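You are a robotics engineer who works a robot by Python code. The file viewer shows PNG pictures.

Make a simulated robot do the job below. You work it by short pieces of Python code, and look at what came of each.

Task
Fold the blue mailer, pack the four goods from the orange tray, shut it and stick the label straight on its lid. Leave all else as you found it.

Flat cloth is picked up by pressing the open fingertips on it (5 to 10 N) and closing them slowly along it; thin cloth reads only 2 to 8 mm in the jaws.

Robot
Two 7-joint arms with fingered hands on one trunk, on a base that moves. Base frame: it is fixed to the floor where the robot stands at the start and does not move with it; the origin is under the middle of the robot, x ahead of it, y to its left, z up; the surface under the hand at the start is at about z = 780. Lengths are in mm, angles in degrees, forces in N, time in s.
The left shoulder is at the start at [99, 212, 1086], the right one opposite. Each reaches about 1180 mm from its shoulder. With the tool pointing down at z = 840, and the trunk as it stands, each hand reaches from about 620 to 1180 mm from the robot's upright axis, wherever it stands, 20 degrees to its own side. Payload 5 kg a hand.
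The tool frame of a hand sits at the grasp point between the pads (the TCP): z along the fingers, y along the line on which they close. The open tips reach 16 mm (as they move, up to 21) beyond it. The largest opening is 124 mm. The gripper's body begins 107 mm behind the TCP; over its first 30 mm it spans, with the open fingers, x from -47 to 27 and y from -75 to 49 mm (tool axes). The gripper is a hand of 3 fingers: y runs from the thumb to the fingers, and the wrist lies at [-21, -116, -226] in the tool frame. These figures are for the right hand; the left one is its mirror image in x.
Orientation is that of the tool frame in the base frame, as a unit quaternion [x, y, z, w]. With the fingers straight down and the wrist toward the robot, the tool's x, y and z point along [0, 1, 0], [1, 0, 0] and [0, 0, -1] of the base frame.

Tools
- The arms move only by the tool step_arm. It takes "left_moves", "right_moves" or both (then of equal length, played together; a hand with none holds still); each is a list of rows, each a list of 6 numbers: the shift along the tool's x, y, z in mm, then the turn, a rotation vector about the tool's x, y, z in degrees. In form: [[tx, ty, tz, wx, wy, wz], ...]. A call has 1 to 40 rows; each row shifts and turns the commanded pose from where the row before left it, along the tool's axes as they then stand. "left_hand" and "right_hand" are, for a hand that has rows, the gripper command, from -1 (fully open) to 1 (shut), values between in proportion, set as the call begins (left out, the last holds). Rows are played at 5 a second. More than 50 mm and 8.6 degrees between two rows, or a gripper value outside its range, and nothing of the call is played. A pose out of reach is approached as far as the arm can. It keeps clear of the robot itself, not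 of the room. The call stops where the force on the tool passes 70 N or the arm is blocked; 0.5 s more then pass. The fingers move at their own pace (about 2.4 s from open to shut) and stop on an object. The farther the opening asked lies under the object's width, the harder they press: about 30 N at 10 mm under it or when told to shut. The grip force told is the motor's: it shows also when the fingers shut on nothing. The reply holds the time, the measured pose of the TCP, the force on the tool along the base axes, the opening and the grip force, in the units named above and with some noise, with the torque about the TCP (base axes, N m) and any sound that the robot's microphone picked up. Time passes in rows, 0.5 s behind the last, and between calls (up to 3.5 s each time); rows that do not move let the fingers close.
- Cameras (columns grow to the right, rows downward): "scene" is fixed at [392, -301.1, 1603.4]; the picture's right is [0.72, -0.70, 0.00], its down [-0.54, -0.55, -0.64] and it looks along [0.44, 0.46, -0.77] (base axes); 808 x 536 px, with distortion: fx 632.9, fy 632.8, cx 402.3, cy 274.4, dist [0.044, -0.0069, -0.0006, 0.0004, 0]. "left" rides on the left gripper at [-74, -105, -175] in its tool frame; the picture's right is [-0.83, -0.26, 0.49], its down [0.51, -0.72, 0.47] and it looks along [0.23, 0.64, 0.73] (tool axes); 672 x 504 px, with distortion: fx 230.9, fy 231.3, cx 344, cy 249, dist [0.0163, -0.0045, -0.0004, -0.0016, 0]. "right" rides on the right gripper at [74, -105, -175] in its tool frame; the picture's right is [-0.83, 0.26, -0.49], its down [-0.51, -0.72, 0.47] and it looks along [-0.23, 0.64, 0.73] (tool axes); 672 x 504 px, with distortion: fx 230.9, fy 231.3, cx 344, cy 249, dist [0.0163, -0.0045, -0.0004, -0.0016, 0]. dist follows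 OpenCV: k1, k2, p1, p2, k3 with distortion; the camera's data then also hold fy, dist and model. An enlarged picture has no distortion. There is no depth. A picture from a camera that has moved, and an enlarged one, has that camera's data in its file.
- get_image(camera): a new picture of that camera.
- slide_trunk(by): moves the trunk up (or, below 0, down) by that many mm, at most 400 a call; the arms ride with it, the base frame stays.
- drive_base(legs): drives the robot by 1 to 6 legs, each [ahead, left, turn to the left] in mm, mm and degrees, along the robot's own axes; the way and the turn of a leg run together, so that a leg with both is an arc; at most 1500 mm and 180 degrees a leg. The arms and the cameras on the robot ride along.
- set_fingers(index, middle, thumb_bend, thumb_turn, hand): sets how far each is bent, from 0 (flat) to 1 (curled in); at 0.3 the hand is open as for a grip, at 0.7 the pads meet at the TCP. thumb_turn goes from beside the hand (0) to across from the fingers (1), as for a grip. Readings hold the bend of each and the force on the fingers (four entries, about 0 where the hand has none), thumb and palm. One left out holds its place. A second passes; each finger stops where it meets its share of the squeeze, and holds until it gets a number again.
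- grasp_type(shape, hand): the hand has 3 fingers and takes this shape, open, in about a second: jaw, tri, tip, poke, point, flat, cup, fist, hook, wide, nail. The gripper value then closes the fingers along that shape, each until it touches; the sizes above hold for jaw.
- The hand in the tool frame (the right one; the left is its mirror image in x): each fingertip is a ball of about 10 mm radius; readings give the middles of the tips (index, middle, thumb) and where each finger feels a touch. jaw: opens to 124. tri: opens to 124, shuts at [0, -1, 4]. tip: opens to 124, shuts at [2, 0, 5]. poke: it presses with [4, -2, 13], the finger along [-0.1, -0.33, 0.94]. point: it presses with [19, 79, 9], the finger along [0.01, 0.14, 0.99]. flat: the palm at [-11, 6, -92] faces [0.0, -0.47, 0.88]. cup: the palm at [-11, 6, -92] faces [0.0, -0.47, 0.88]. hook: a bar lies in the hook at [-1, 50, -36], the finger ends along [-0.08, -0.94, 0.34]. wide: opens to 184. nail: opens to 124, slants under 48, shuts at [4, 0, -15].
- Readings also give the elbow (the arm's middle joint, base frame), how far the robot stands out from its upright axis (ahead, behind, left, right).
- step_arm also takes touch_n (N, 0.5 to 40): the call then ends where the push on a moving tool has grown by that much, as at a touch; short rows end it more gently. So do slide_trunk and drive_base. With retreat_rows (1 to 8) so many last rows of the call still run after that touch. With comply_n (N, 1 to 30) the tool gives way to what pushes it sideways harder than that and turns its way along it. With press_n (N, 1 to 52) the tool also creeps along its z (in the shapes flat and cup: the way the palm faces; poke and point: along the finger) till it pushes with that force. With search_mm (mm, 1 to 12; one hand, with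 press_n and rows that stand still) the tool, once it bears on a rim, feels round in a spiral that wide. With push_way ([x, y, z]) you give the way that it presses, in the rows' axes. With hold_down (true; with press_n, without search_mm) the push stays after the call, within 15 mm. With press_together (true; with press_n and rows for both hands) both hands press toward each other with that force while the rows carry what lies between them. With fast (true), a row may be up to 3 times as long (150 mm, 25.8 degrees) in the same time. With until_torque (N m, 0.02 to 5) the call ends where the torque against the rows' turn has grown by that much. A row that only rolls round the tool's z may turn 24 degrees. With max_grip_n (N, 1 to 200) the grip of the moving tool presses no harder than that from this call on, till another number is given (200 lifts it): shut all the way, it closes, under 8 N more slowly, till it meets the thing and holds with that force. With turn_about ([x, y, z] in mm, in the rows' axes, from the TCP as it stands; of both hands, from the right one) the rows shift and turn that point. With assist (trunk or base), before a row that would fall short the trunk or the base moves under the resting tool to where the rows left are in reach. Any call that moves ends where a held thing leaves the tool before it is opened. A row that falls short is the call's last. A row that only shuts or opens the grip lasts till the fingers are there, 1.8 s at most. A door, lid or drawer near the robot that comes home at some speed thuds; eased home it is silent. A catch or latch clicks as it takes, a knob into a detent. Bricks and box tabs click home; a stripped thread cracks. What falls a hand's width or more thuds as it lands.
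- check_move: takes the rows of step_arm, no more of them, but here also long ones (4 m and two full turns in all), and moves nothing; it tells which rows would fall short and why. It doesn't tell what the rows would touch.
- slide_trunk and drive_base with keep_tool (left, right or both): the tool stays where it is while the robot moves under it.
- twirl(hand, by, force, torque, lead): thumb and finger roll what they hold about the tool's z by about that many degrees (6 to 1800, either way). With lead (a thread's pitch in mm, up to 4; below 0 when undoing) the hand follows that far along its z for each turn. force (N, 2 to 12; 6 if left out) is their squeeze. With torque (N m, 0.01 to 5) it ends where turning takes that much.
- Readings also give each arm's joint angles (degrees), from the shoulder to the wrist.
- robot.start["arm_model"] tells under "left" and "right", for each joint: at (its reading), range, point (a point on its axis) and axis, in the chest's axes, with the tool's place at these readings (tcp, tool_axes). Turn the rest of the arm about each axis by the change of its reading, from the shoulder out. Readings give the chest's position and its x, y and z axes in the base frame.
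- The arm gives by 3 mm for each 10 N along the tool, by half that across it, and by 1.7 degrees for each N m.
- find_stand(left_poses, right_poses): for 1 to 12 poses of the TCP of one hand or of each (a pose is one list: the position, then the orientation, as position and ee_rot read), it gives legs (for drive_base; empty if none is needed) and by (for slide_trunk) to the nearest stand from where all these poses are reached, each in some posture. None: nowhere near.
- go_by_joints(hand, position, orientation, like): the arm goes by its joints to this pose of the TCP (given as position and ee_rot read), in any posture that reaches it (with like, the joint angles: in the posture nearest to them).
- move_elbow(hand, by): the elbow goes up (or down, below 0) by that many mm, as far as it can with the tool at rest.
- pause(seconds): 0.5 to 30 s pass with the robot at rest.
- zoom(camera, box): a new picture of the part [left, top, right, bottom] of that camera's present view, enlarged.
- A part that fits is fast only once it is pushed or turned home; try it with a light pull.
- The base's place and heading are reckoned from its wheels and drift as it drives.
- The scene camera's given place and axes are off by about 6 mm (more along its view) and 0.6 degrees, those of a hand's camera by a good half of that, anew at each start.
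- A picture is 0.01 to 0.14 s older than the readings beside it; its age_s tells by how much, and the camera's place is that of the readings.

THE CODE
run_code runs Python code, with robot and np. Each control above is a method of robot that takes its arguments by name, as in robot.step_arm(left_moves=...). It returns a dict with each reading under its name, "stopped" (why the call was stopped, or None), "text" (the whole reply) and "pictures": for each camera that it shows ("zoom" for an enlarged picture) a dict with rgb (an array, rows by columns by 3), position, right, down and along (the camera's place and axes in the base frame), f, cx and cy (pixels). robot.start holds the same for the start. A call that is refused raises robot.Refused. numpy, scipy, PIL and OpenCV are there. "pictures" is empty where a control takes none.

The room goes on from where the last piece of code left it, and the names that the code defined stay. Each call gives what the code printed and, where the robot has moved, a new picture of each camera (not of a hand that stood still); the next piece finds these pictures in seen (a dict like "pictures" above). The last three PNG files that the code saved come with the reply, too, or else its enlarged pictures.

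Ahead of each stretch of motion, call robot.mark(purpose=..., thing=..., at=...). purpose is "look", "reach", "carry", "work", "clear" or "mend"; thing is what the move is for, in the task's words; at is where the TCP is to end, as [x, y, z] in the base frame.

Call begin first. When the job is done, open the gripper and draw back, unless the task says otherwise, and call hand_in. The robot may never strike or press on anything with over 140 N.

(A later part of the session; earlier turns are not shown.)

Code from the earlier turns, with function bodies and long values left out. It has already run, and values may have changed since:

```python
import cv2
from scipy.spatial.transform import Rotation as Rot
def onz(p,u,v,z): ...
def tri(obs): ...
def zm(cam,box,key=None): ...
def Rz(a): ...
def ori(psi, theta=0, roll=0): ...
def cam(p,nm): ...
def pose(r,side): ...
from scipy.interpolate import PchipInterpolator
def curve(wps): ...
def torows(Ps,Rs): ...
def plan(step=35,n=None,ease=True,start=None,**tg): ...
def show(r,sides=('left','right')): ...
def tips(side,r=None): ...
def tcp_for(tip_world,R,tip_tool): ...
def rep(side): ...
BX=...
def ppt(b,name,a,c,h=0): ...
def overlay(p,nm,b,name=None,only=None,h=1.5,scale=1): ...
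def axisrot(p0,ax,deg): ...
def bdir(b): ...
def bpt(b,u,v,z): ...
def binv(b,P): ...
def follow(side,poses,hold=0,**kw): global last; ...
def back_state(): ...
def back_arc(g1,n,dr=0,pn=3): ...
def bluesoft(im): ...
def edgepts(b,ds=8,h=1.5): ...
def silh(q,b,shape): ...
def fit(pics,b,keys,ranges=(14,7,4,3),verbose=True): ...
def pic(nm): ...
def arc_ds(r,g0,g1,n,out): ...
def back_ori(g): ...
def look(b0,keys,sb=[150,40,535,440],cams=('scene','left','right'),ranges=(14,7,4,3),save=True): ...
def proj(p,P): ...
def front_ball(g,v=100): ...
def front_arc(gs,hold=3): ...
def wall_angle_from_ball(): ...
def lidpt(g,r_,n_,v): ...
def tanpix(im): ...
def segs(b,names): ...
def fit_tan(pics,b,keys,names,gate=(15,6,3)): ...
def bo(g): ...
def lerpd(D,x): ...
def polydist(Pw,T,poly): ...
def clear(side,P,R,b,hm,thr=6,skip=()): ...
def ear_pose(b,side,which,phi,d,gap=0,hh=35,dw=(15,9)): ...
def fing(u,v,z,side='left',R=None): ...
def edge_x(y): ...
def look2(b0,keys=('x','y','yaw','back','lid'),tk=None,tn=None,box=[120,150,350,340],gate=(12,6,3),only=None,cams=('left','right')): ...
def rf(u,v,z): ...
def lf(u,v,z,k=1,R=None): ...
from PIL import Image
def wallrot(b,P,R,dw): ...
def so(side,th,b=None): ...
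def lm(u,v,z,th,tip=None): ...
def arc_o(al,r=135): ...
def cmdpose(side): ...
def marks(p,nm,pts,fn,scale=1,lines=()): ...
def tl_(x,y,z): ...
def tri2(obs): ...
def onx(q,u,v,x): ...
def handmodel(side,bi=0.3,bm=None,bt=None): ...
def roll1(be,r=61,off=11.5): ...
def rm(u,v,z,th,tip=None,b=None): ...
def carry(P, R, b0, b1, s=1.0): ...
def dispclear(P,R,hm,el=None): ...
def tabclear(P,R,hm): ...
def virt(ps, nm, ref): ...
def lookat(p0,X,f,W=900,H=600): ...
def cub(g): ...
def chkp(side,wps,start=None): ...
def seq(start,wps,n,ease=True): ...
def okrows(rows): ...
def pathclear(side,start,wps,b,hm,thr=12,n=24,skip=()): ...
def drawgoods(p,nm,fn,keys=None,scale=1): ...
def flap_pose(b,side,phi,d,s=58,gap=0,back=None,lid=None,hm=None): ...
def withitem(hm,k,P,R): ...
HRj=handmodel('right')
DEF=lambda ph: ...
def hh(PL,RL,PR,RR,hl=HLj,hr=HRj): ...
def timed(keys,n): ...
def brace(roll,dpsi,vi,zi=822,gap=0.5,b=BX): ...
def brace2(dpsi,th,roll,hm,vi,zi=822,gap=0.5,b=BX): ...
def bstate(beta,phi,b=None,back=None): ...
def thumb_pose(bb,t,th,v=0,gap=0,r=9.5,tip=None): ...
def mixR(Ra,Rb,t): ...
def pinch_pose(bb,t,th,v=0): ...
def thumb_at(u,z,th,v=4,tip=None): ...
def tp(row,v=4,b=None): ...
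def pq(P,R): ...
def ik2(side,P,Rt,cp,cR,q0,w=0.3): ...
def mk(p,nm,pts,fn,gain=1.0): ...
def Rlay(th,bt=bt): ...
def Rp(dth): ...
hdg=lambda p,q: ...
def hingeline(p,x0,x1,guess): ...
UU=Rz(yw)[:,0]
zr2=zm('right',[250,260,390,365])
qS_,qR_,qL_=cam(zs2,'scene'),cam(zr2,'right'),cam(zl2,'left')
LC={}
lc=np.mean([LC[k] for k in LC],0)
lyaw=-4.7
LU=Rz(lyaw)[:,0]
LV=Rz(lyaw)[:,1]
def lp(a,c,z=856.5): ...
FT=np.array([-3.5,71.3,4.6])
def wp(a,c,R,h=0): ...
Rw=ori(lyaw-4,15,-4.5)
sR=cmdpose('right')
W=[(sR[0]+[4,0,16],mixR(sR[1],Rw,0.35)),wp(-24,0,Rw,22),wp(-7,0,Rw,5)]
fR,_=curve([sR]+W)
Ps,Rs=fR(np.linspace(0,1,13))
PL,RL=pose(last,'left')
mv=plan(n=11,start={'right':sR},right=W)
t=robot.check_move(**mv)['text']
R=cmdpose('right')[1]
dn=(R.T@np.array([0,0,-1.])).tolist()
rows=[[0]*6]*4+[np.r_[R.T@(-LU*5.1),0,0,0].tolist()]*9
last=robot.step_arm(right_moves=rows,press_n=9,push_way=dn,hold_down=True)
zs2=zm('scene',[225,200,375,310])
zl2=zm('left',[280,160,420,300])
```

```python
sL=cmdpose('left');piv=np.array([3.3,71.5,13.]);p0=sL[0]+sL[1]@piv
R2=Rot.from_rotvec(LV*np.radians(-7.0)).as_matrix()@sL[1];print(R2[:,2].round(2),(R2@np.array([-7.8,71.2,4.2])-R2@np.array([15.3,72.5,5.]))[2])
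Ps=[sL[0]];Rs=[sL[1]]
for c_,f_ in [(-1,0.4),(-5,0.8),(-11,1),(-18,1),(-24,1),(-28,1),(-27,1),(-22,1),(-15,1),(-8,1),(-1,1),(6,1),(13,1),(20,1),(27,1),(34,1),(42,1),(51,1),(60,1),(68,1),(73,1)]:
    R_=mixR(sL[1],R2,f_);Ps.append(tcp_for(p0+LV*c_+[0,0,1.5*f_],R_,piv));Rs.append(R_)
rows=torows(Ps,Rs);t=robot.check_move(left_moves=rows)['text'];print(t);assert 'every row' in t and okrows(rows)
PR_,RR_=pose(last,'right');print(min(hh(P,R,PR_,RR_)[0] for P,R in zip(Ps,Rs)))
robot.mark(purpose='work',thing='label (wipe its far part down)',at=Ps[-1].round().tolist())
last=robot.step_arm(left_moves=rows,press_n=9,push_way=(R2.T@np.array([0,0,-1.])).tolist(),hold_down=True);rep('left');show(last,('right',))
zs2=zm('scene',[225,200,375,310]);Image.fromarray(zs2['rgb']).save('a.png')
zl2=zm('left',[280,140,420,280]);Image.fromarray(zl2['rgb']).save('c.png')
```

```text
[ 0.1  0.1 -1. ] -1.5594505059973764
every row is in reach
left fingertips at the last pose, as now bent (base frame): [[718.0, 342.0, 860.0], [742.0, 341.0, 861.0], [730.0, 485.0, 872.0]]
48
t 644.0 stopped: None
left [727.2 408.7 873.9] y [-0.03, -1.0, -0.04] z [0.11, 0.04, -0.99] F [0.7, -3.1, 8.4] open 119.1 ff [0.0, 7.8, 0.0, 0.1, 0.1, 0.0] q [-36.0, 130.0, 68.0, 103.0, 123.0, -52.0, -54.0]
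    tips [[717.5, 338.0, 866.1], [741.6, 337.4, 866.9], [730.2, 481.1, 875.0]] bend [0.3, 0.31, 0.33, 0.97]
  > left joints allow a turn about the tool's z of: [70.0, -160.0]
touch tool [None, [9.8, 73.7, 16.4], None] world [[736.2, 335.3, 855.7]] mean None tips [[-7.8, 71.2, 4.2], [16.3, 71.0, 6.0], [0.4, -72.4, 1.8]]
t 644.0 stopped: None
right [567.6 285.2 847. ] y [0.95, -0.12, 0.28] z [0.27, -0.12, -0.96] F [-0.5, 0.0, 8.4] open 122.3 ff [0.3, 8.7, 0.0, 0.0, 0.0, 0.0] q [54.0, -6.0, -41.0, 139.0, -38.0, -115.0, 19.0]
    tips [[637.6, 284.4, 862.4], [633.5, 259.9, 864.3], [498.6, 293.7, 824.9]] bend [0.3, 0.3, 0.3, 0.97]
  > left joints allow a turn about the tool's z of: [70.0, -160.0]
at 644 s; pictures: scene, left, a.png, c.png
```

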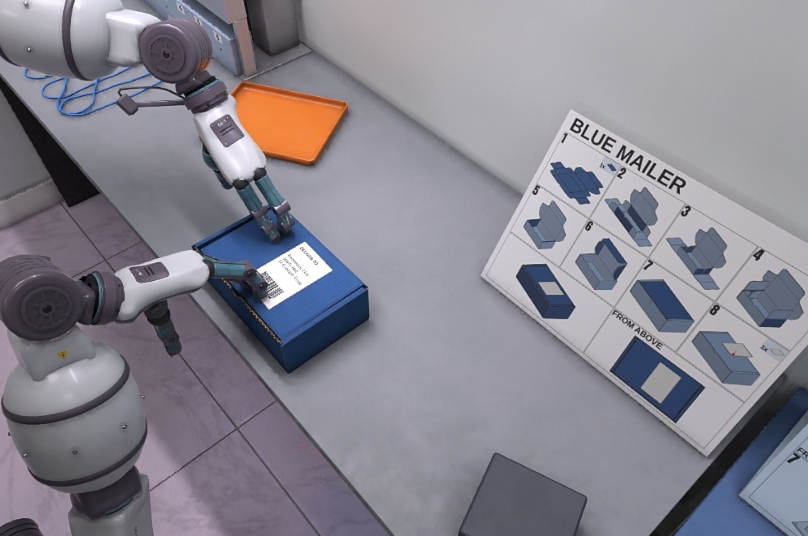

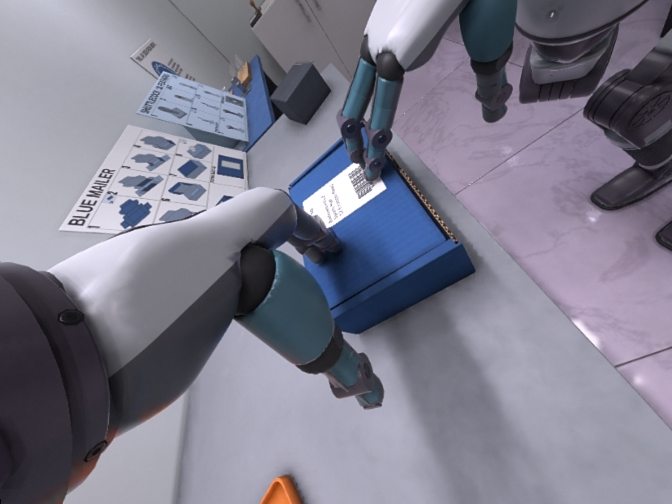

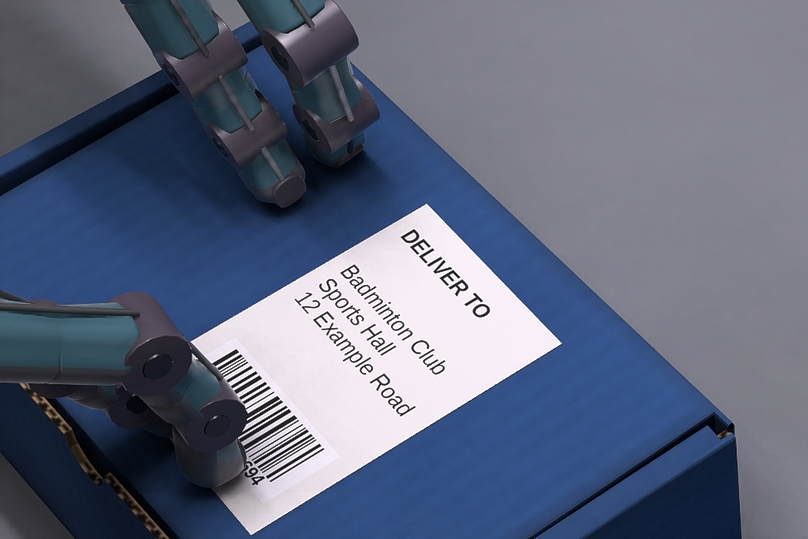

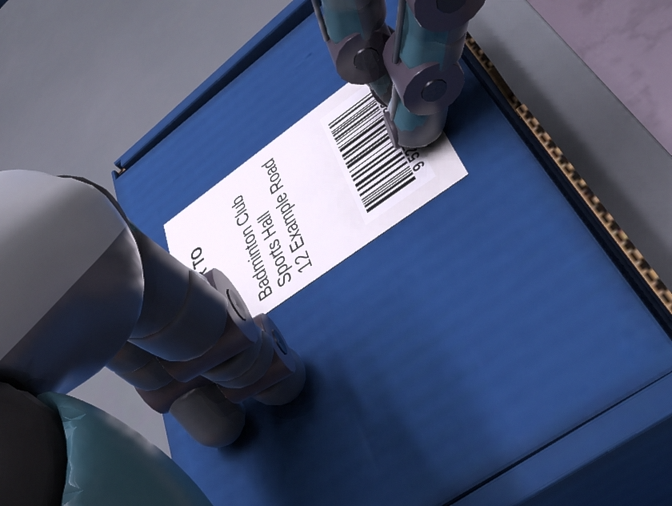

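```python
sR=cmdpose('right');piv=np.array([-3.5,72,13.]);p0=sR[0]+sR[1]@piv
cur=tips('right')[:2].mean(0)-lc;a0,c0=cur@LU,cur@LV;print(a0,c0)
R2=Rot.from_rotvec(LU*np.radians(-2.5)+LV*np.radians(-2)).as_matrix()@sR[1];print(R2[:,2].round(2))
way=np.array([(a0,c0),(-52,12),(-46,20),(-30,21),(15,21),(27,16),(30,0),(27,-16),(15,-21),(-30,-21),(-53,-21)])
s_=np.r_[0,np.cumsum(np.linalg.norm(np.diff(way,axis=0),axis=1))];f=PchipInterpolator(s_,way,axis=0);n=28
Ps=[sR[0]];Rs=[sR[1]]
for i,(a_,c_) in enumerate(f(np.linspace(0,s_[-1],n+1))[1:]):
    R_=mixR(sR[1],R2,min(1,(i+1)/3));Ps.append(tcp_for(p0+LU*(a_-a0)+LV*(c_-c0),R_,piv));Rs.append(R_)
rows=torows(Ps,Rs);t=robot.check_move(right_moves=rows)['text'];print(t)
PL,RL=pose(last,'left');print(min(hh(PL,RL,P,R)[0] for P,R in zip(Ps,Rs)),[clear('right',P+[0,0,5],R,BX,HRj,thr=12,skip=('tuck','dL','dR','lid')) for P,R in zip(Ps[12:17],Rs[12:17])])
assert 'every row' in t and okrows(rows)
robot.mark(purpose='work',thing='label (rub it down)',at=Ps[-1].round().tolist())
last=robot.step_arm(right_moves=rows,press_n=11,push_way=(R2.T@np.array([0,0,-1.])).tolist());rep('right');show(last,('left',))
zs2=zm('scene',[225,200,375,310]);Image.fromarray(zs2['rgb']).save('a.png')
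zl2=zm('left',[280,140,420,280]);Image.fromarray(zl2['rgb']).save('c.png')
```

```text
-53.59376497326696 -0.9704381545583988
[ 0.3 -0.2 -0.9]
every row is in reach
right fingertips at the last pose, as now bent (base frame): [[636.0, 266.0, 857.0], [632.0, 242.0, 859.0], [497.0, 274.0, 818.0]]
17 [{}, {}, {}, {}, {}]
t 650.1 stopped: None
right [566.6 265.6 845.5] y [0.94, -0.11, 0.32] z [0.3, -0.16, -0.94] F [2.0, -1.1, 11.1] open 121.6 ff [10.2, 0.0, 0.0, 0.0, 0.0, 0.0] q [52.0, -5.0, -40.0, 141.0, -40.0, -112.0, 17.0]
    tips [[631.5, 266.5, 860.5], [633.3, 242.5, 865.5], [498.4, 273.1, 820.9]] bend [0.33, 0.3, 0.3, 0.97]
  > right joints allow a turn about the tool's z of: [50.0, -290.0]
touch tool [[9.9, 64.8, 12.1], None, None] world [[632.8, 266.2, 853.5]] mean None tips [[9.2, 65.8, 5.1], [-14.6, 71.7, 4.7], [-0.4, -72.9, 1.7]]
t 650.1 stopped: None
left [727.8 411.7 873.7] y [-0.03, -1.0, -0.04] z [0.11, 0.04, -0.99] F [-1.4, 0.6, 8.7] open 123.4 ff [0.0, 8.2, 0.0, 0.0, 0.0, 0.0] q [-36.0, 130.0, 68.0, 102.0, 123.0, -52.0, -54.0]
    tips [[718.1, 341.1, 865.6], [742.0, 340.0, 868.3], [730.8, 484.0, 875.1]] bend [0.3, 0.3, 0.3, 0.97]
  > right joints allow a turn about the tool's z of: [50.0, -290.0]
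at 650 s; pictures: scene, right, left, a.png, c.png
```

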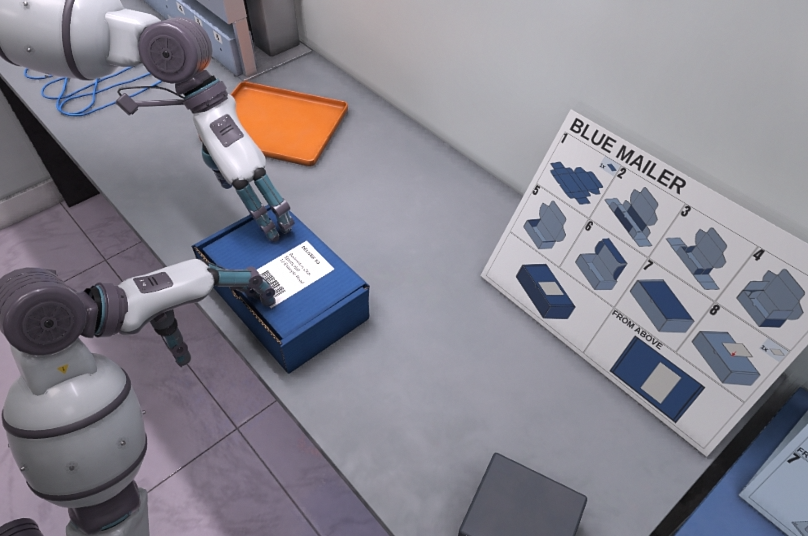

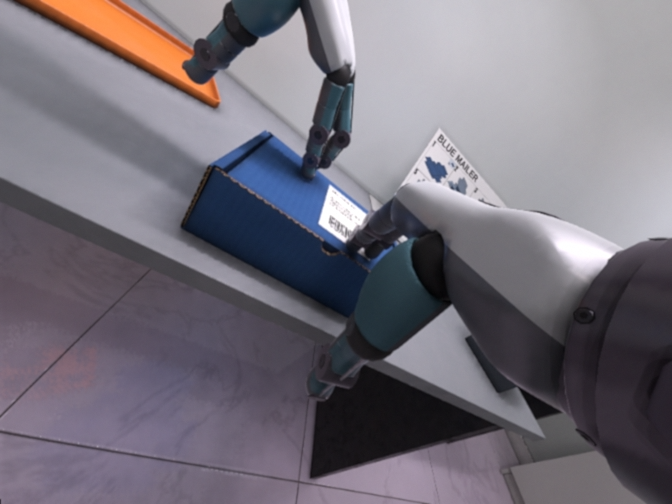

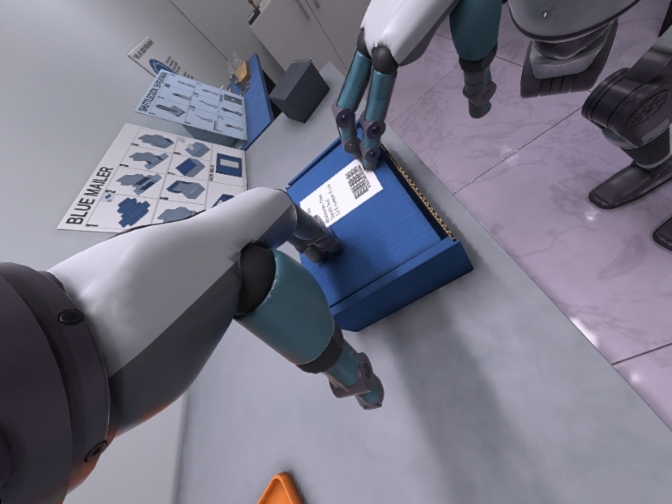

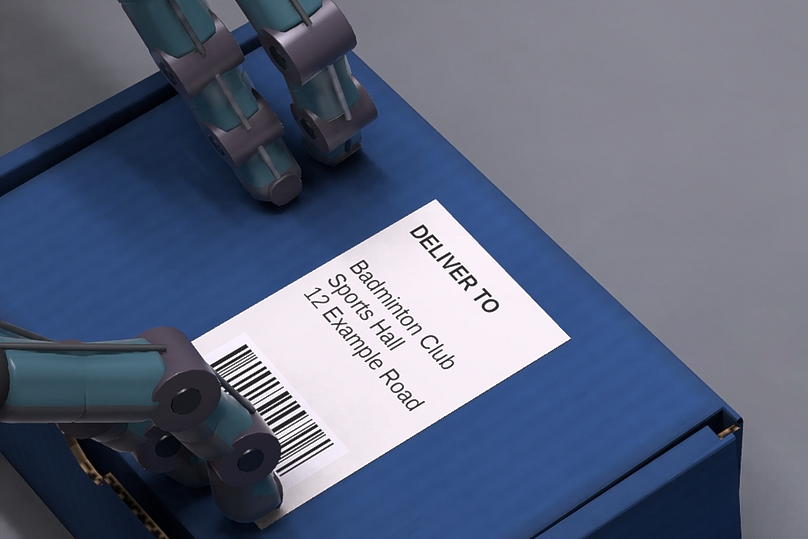

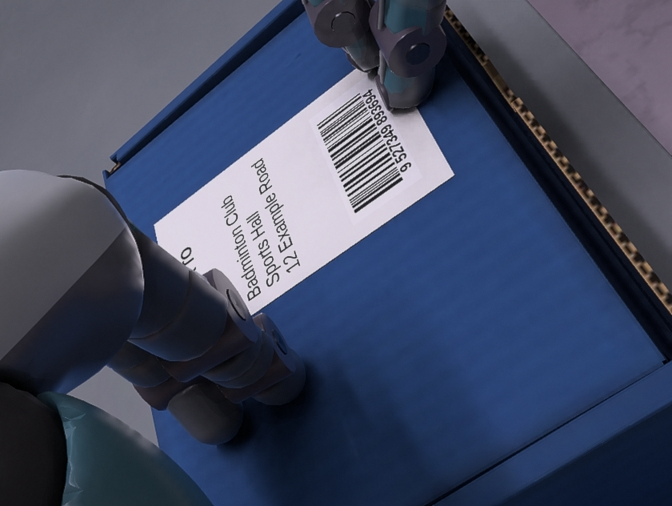

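```python
sR=cmdpose('right');cur=tips('right')[0]-(lc+LU*3);a0,c0=cur@LU,cur@LV;print('index at',a0,c0)
way=np.array([(a0,c0),(-54,-20),(-46,-30),(-30,-31),(20,-31),(35,-31)])
s_=np.r_[0,np.cumsum(np.linalg.norm(np.diff(way,axis=0),axis=1))];f=PchipInterpolator(s_,way,axis=0);n=13
Ps=[sR[0]]+[sR[0]+LU*(a_-a0)+LV*(c_-c0) for a_,c_ in f(np.linspace(0,s_[-1],n+1))[1:]];Rs=[sR[1]]*len(Ps)
rows=torows(Ps,Rs);t=robot.check_move(right_moves=rows)['text'];print(t)
print([clear('right',P+[0,0,5],R,BX,HRj,thr=12,skip=('tuck','dL','dR','lid')) for P,R in zip(Ps[-2:],Rs[-2:])])
assert 'every row' in t and okrows(rows)
robot.mark(purpose='work',thing='label (rub its right edge down)',at=Ps[-1].round().tolist())
last=robot.step_arm(right_moves=rows,press_n=10,push_way=(sR[1].T@np.array([0,0,-1.])).tolist(),hold_down=True);rep('right')
ps_=lambda:[(zm('scene',[180,170,400,390]),'scene'),(pic('left'),'left'),(pic('right'),'right')]
b3=fit(ps_(),dict(BX,back=83,lid=98.5),['x','y','yaw','back','front'])
zs2=zm('scene',[225,200,375,310]);Image.fromarray(zs2['rgb']).save('a.png')
zl2=zm('left',[270,130,490,340]);Image.fromarray(zl2['rgb']).save('c.png')
```

```text
index at -60.15608154946021 -6.927852565927929
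every row is in reach
right fingertips at the last pose, as now bent (base frame): [[725.0, 235.0, 854.0], [726.0, 211.0, 859.0], [590.0, 242.0, 818.0]]
[{}, {'front': ('thumbtip', 5.9)}]
t 653.2 stopped: None
right [657.7 233.4 852.4] y [0.94, -0.11, 0.32] z [0.3, -0.16, -0.94] F [-5.6, 0.2, 12.6] open 115.7 ff [11.9, 0.0, 0.0, 0.1, 0.0, 0.0] q [57.0, -5.0, -29.0, 133.0, -31.0, -106.0, 15.0]
    tips [[716.0, 234.2, 864.8], [724.3, 210.2, 872.7], [589.6, 241.0, 827.5]] bend [0.37, 0.3, 0.33, 0.97]
  > right joints allow a turn about the tool's z of: [60.0, -270.0]
touch tool [[10.6, 59.2, 14.3], None, None] world [[719.3, 234.9, 856.7]] mean None tips [[8.5, 58.7, 5.8], [-14.6, 71.7, 4.7], [-0.4, -72.9, 1.7]]
{'x': '686.8±0.2', 'y': '290.2±0.2', 'yaw': '-2.6±0.1', 'back': '83.5±0.2', 'front': '92.9±0.2'} n 537 med 1.31
at 656 s; pictures: scene, right, a.png, c.png
```

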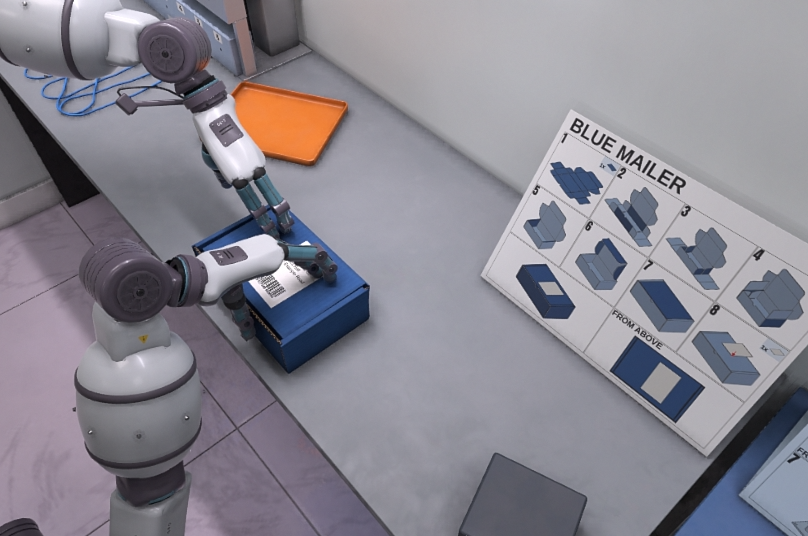

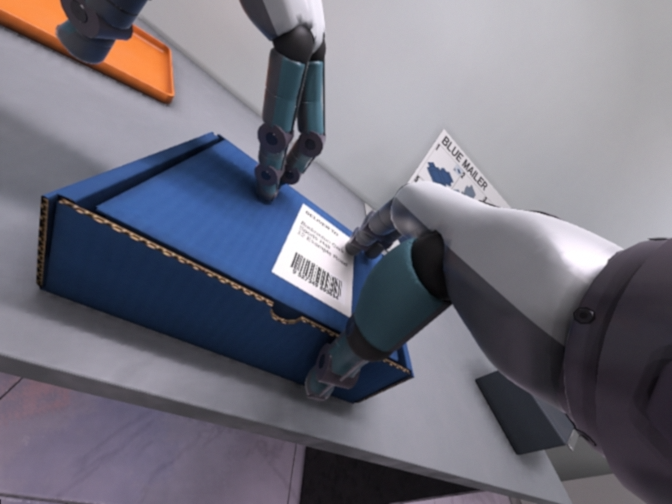

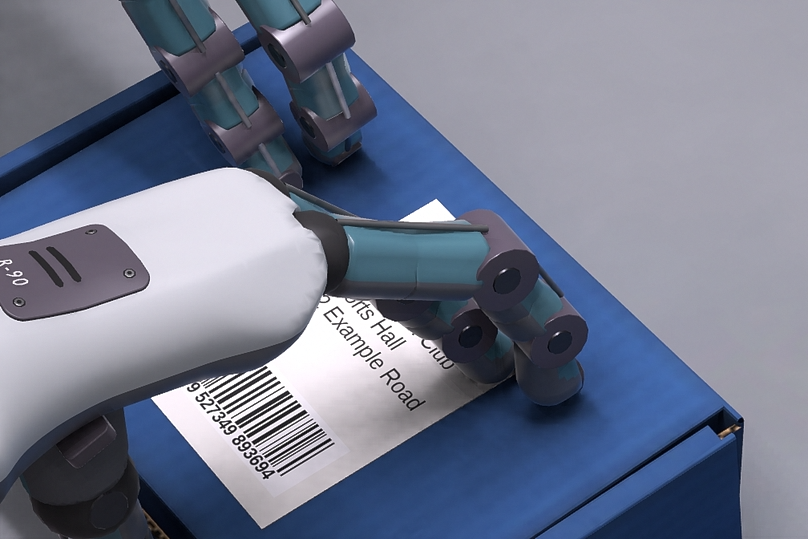

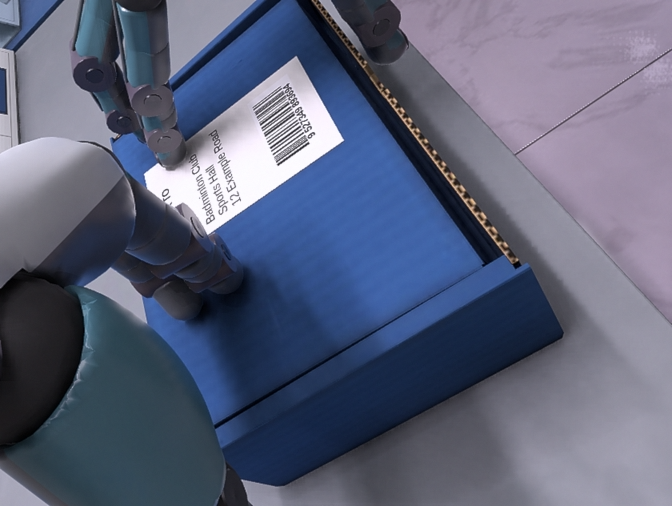

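```python
sR=cmdpose('right');sL=cmdpose('left')
mvR=[np.r_[sR[1].T@(-UU*a+[0,0,-0.3]),0,0,0].tolist() for a in (4,5,5,4,3,2)]
mvL=[np.r_[sL[1].T@(-UU*a),0,0,0].tolist() for a in (0,0.5,1.5,2.5,2.5,1.5)]
t=robot.check_move(left_moves=mvL,right_moves=mvR)['text'];print(t);assert 'every row' in t
robot.mark(purpose='work',thing='lid of the blue mailer (draw it home to the front wall)',at=(pose(last,'right')[0]-UU*23).round().tolist())
last=robot.step_arm(left_moves=mvL,right_moves=mvR);show(last)
b3=fit(ps_(),dict(BX,x=686,back=86,lid=95.5),['x','y','yaw','back','front'])
zs2=zm('scene',[180,190,390,380]);Image.fromarray(zs2['rgb']).save('a.png')
zl2=zm('left',[270,130,490,340]);Image.fromarray(zl2['rgb']).save('c.png')
```

```text
every row is in reach
left fingertips at the last pose, as now bent (base frame): [[710.0, 343.0, 860.0], [733.0, 341.0, 862.0], [722.0, 485.0, 872.0]]
right fingertips at the last pose, as now bent (base frame): [[698.0, 235.0, 855.0], [703.0, 212.0, 861.0], [567.0, 243.0, 820.0]]
t 659.4 stopped: None
left [719.9 413.1 873.9] y [-0.03, -1.0, -0.04] z [0.11, 0.04, -0.99] F [1.2, 2.3, 10.5] open 124.0 ff [0.1, 10.1, 0.0, 0.1, 0.0, 0.0] q [-36.0, 130.0, 68.0, 104.0, 123.0, -51.0, -53.0]
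    tips [[710.7, 342.4, 866.0], [734.1, 341.9, 867.4], [722.5, 485.5, 875.0]] bend [0.3, 0.3, 0.3, 0.97]
right [638.3 234.2 847.7] y [0.94, -0.11, 0.32] z [0.3, -0.16, -0.94] F [4.7, 0.1, 10.3] open 121.1 ff [10.3, 0.0, 0.0, 0.0, 0.0, 0.1] q [57.0, -2.0, -32.0, 135.0, -30.0, -108.0, 18.0]
    tips [[703.3, 232.6, 863.5], [704.9, 210.9, 867.7], [570.1, 241.9, 823.0]] bend [0.33, 0.3, 0.3, 0.97]
  > left joints allow a turn about the tool's z of: [80.0, -160.0]
  > right joints allow a turn about the tool's z of: [60.0, -280.0]
{'x': '687.4±0.2', 'y': '290.3±0.2', 'yaw': '-2.5±0.1', 'back': '89.0±0.2', 'front': '101.7±2.3'} n 562 med 1.12
at 659 s; pictures: scene, right, left, a.png, c.png
```

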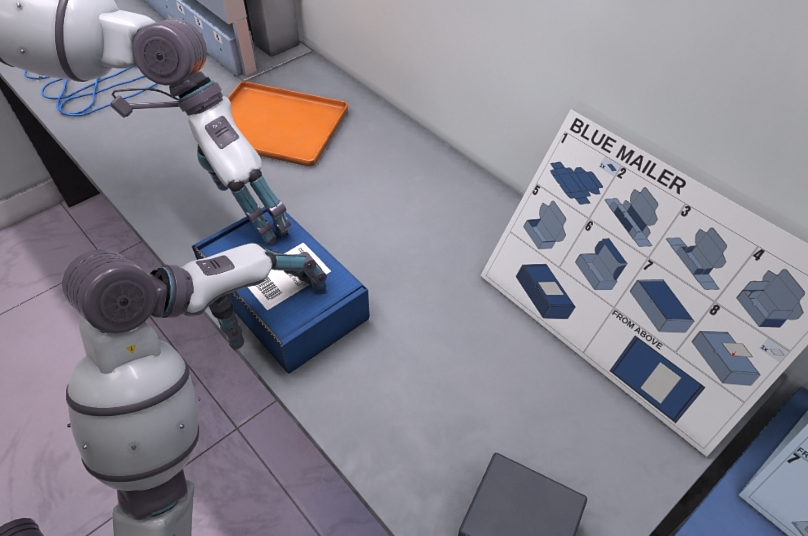

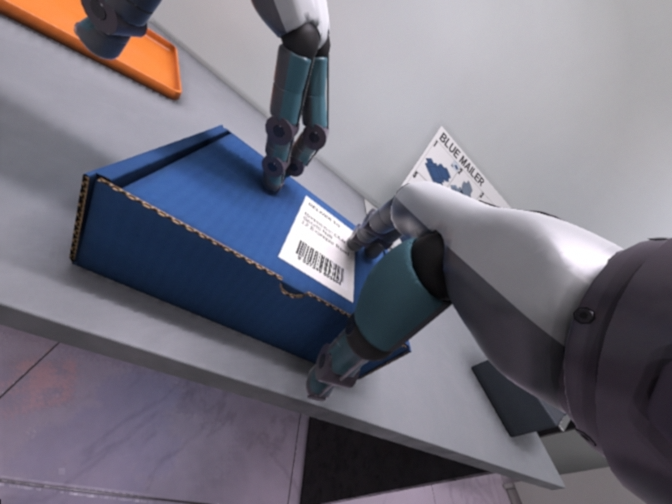

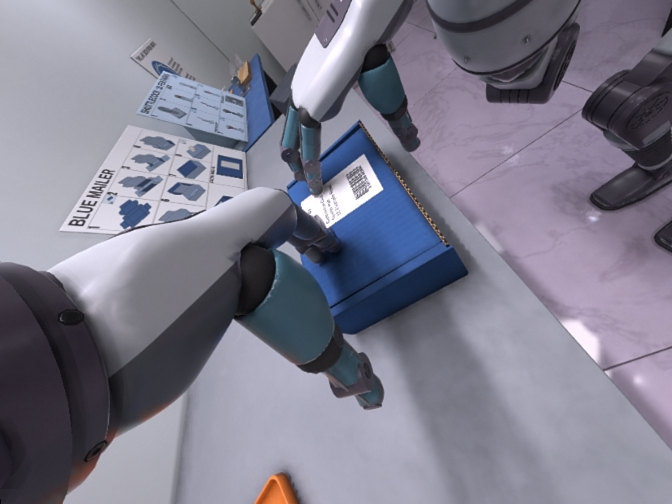

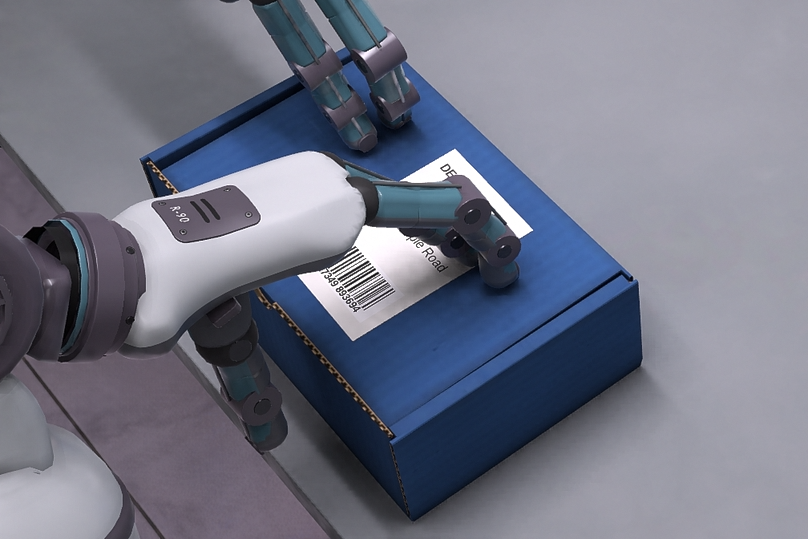

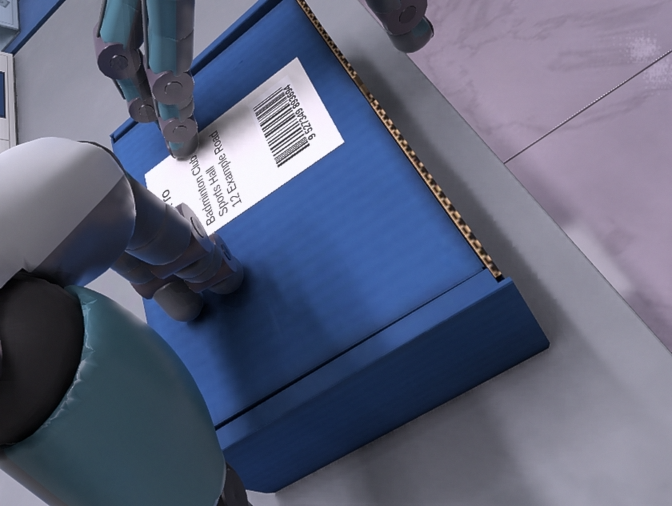

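```python
sR=cmdpose('right');sL=cmdpose('left')
WL=[(sL[0]+[1,0,30],sL[1]),(sL[0]+[-15,50,100],sL[1]),(sL[0]+[-50,140,150],sL[1])]
best=None
for dx,dy,dz,th in ((-25,30,150,32),(-10,30,150,30),(0,10,150,28),(10,0,150,25)):
    WR=[(sR[0]+[1,0,30],sR[1]),(sR[0]+[dx*0.3,dy*0.3,100],mixR(sR[1],ori(-8,th),0.5)),(sR[0]+[dx,dy,dz],ori(-8,th))]
    mv=plan(n=9,start={'left':sL,'right':sR},left=WL,right=WR);t=robot.check_move(**mv)['text'];print((dx,dy,dz,th),t.split('\n')[0])
    if 'every row' in t: best=mv;break
assert best
fR,_=curve([sR]+WR);Ps,Rs=fR(np.linspace(0,1,13));print([clear('right',P,R,dict(BX,x=686),HRj,thr=10,skip=('tuck','dL','dR','lid')) for P,R in zip(Ps,Rs)])
robot.mark(purpose='clear',thing='blue mailer',at=WR[-1][0].round().tolist())
last=robot.step_arm(**best,left_hand=-1,right_hand=-1);show(last)
zs2=zm('scene',[180,190,390,380]);Image.fromarray(zs2['rgb']).save('a.png')
zl2=zm('left',[300,120,500,270]);Image.fromarray(zl2['rgb']).save('b.png')
zr2=zm('right',[150,270,430,480]);Image.fromarray(zr2['rgb']).save('c.png')
```

```text
(-25, 30, 150, 32) every row is in reach
[{}, {}, {}, {}, {}, {}, {}, {}, {}, {}, {}, {}, {}]
t 662.3 stopped: None
left [ 668.6  554.  1019.8] y [-0.03, -1.0, -0.06] z [0.1, 0.06, -0.99] F [-1.8, -0.1, 1.1] open 124.0 ff [0.1, 0.1, 0.1, 0.0, 0.0, 0.0] q [-23.0, 116.0, 71.0, 105.0, 129.0, -72.0, -58.0]
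    tips [[659.0, 483.5, 1010.3], [681.2, 481.5, 1011.8], [671.6, 626.3, 1022.7]] bend [0.3, 0.3, 0.3, 0.97]
right [611.6 266.4 993.5] y [0.84, -0.12, 0.53] z [0.52, -0.07, -0.85] F [-0.2, 0.2, -1.0] open 121.9 ff [0.1, 0.1, 0.0, 0.0, 0.0, 0.0] q [70.0, -5.0, -37.0, 142.0, -34.0, -115.0, 19.0]
    tips [[674.8, 266.0, 1027.5], [672.3, 242.9, 1027.3], [551.1, 274.8, 953.6]] bend [0.3, 0.3, 0.3, 0.97]
  > left joints allow a turn about the tool's z of: [130.0, -210.0]
  > right joints allow a turn about the tool's z of: [50.0, -10.0]
at 662 s; pictures: scene, right, left, a.png, b.png, c.png
```

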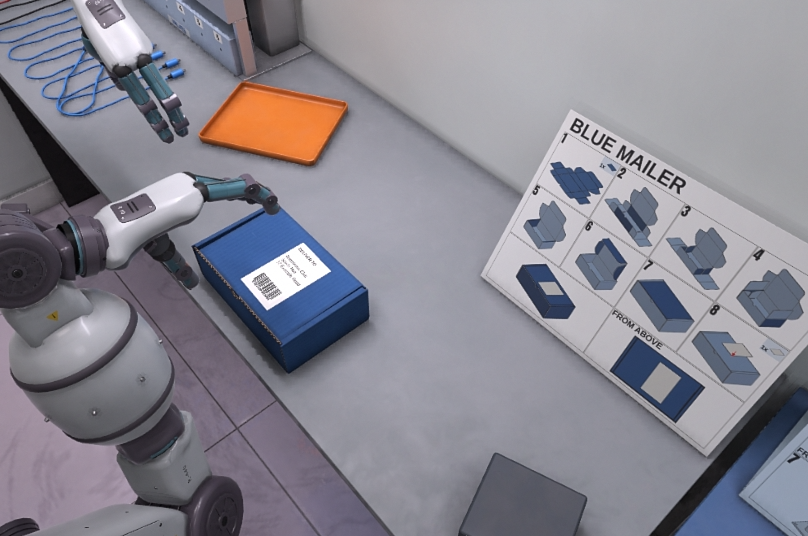

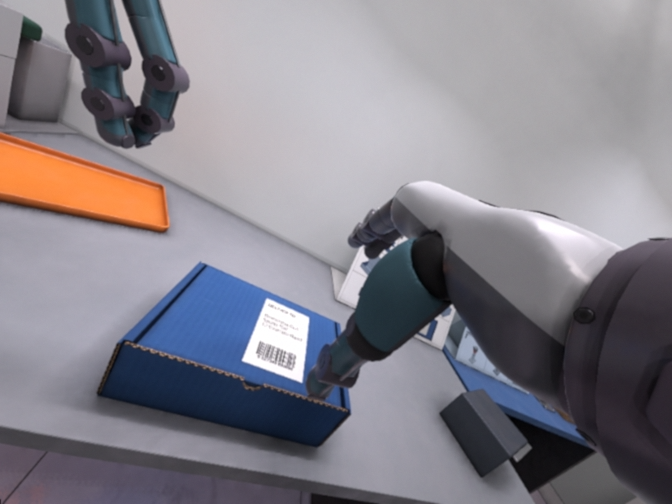

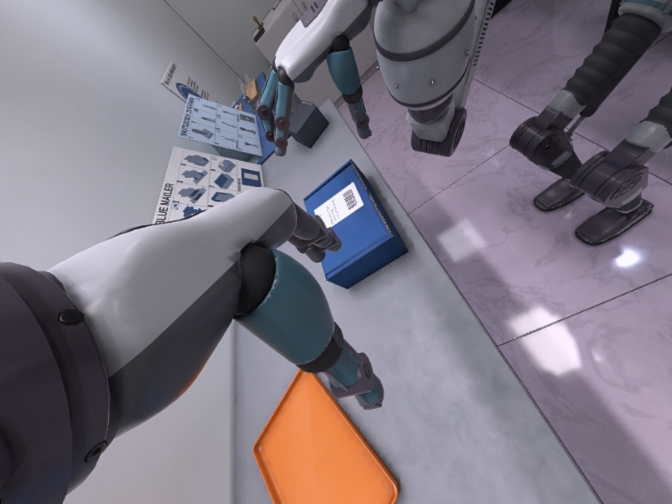

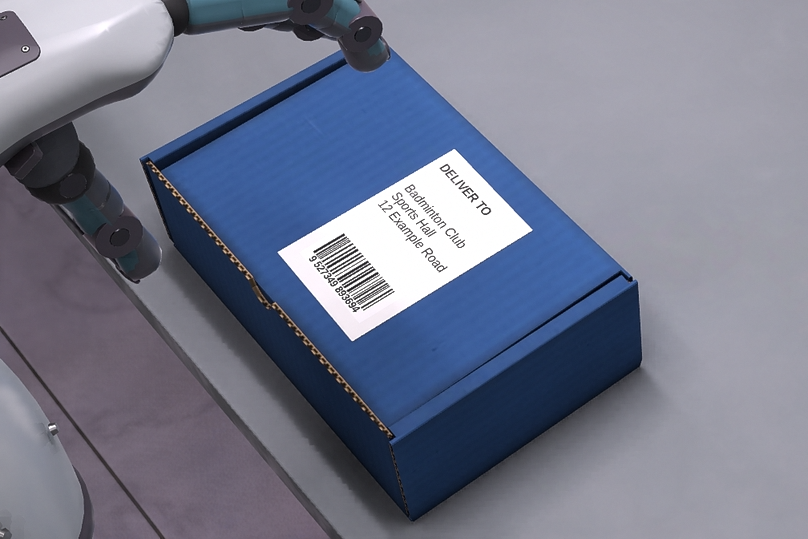

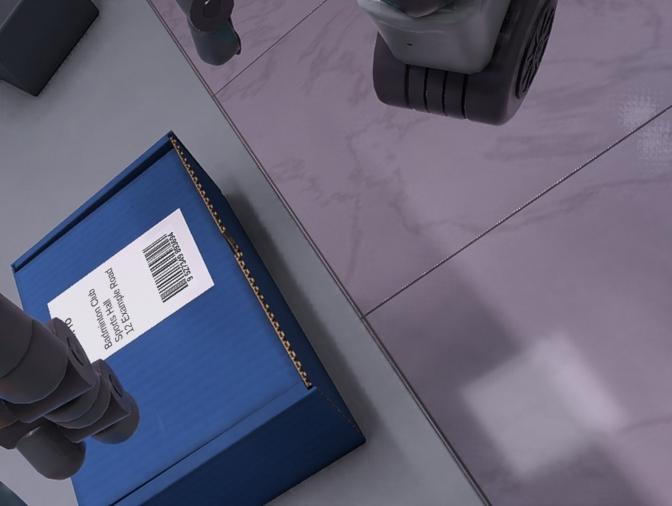

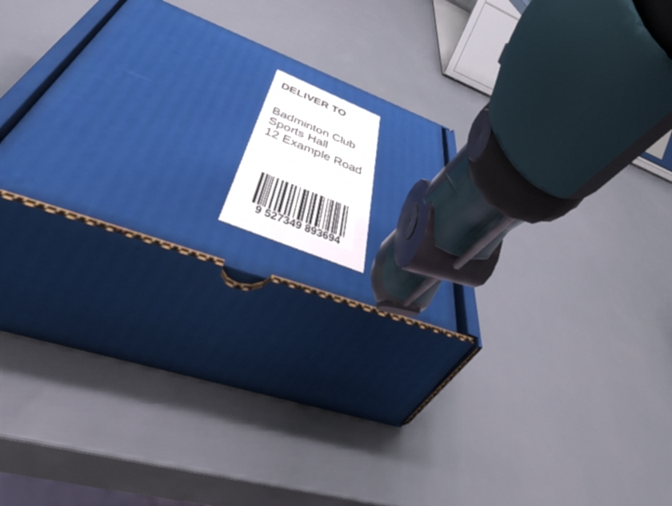

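```python
before=zs2
last=robot.pause(seconds=6);print(last['text'].split('\n')[-3:])
zs2=zm('scene',[180,190,390,380]);Image.fromarray(zs2['rgb']).save('a.png')
g=lambda p:cv2.GaussianBlur(cv2.cvtColor(p['rgb'],cv2.COLOR_RGB2GRAY),(0,0),1.5).astype(np.float32)
roi=(slice(140,530),slice(270,650));print('shift px',cv2.phaseCorrelate(g(before)[roi].copy(),g(zs2)[roi].copy())[0],'max diff',np.abs(g(before)-g(zs2))[roi].max())
qS_=cam(zs2,'scene');m=(zs2['rgb'].min(2)>170).astype(np.uint8);m[:140]=0;m[:,:265]=0;m[:,545:]=0;m[350:]=0
c=max(cv2.findContours(m,cv2.RETR_EXTERNAL,cv2.CHAIN_APPROX_NONE)[0],key=cv2.contourArea)[:,0]
pts=np.array([onz(qS_,x,y,856)[:2] for x,y in c],np.float32);(cx_,cy_),(w_,h_),an=cv2.minAreaRect(pts)
hl=hingeline(zs2,420,615,lambda x:80+(x-420)*(262-80)/(618-420));print('label',cx_,cy_,w_,h_,(an+45)%90-45,'hinge',hl)
print('label centre from hinge',hl[1]-cx_,'v',binv(BX,[cx_,cy_,856])[1])
z3=zm('scene',[190,60,370,180]);Image.fromarray(z3['rgb']).save('b.png')
q3=cam(pic('scene'),'scene');print('tray',[onz(q3,u,v,800).round().tolist() for u,v in ((243,82),(348,102),(313,164),(199,138))])
```

```text
['stands out: [732.0, 297.0, 716.0, 283.0]', 'chest position: [80.4, 272.4, 1097.6]', 'chest axes: [[0.8073, 0.0012, -0.5901], [-0.0015, 1.0, 0.0], [0.5901, 0.0009, 0.8073]]']
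shift px (0.006461115518987981, 0.004214496096381026) max diff 5.0
label 685.8684692382812 269.4829406738281 76.74066925048828 116.75670623779297 -3.4841995239257812 hinge (np.float64(-2.9165704378288138), np.float64(763.6011436412742), 33, np.float64(0.07562590505342537))
label centre from hinge 77.73267440299298 v -19.65109534294101
tray [[972.0, 809.0, 800.0], [1091.0, 598.0, 800.0], [913.0, 496.0, 800.0], [798.0, 711.0, 800.0]]
at 668 s; pictures: scene, a.png, b.png
```

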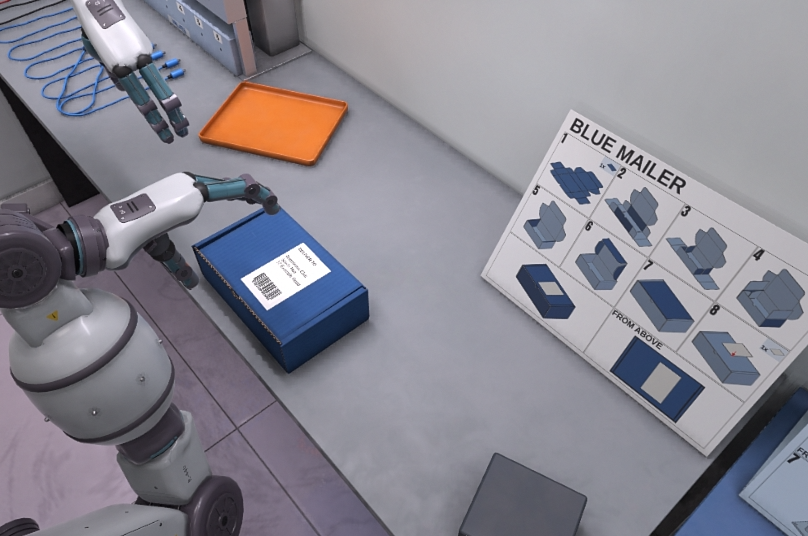

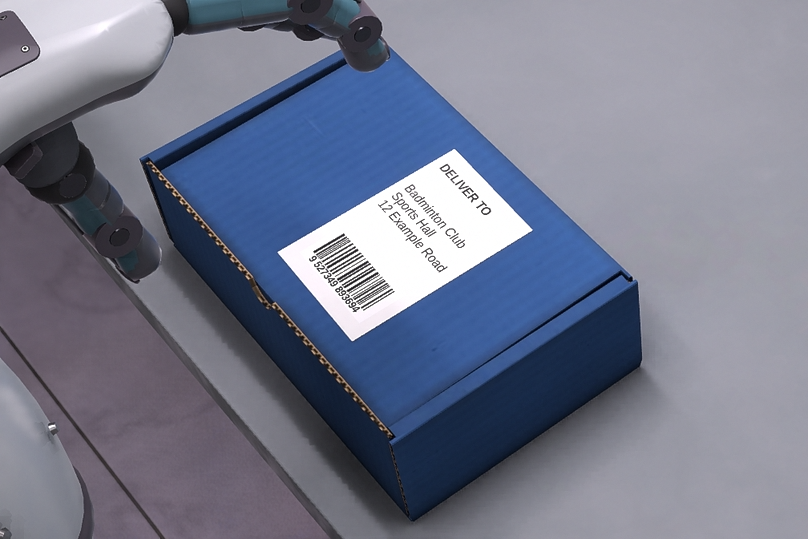

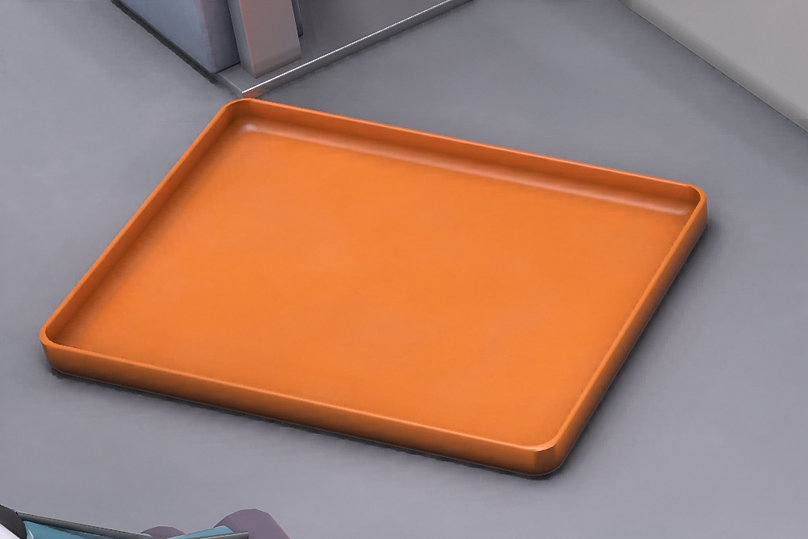

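Request:
hand_in()

```text
Handed in.
```

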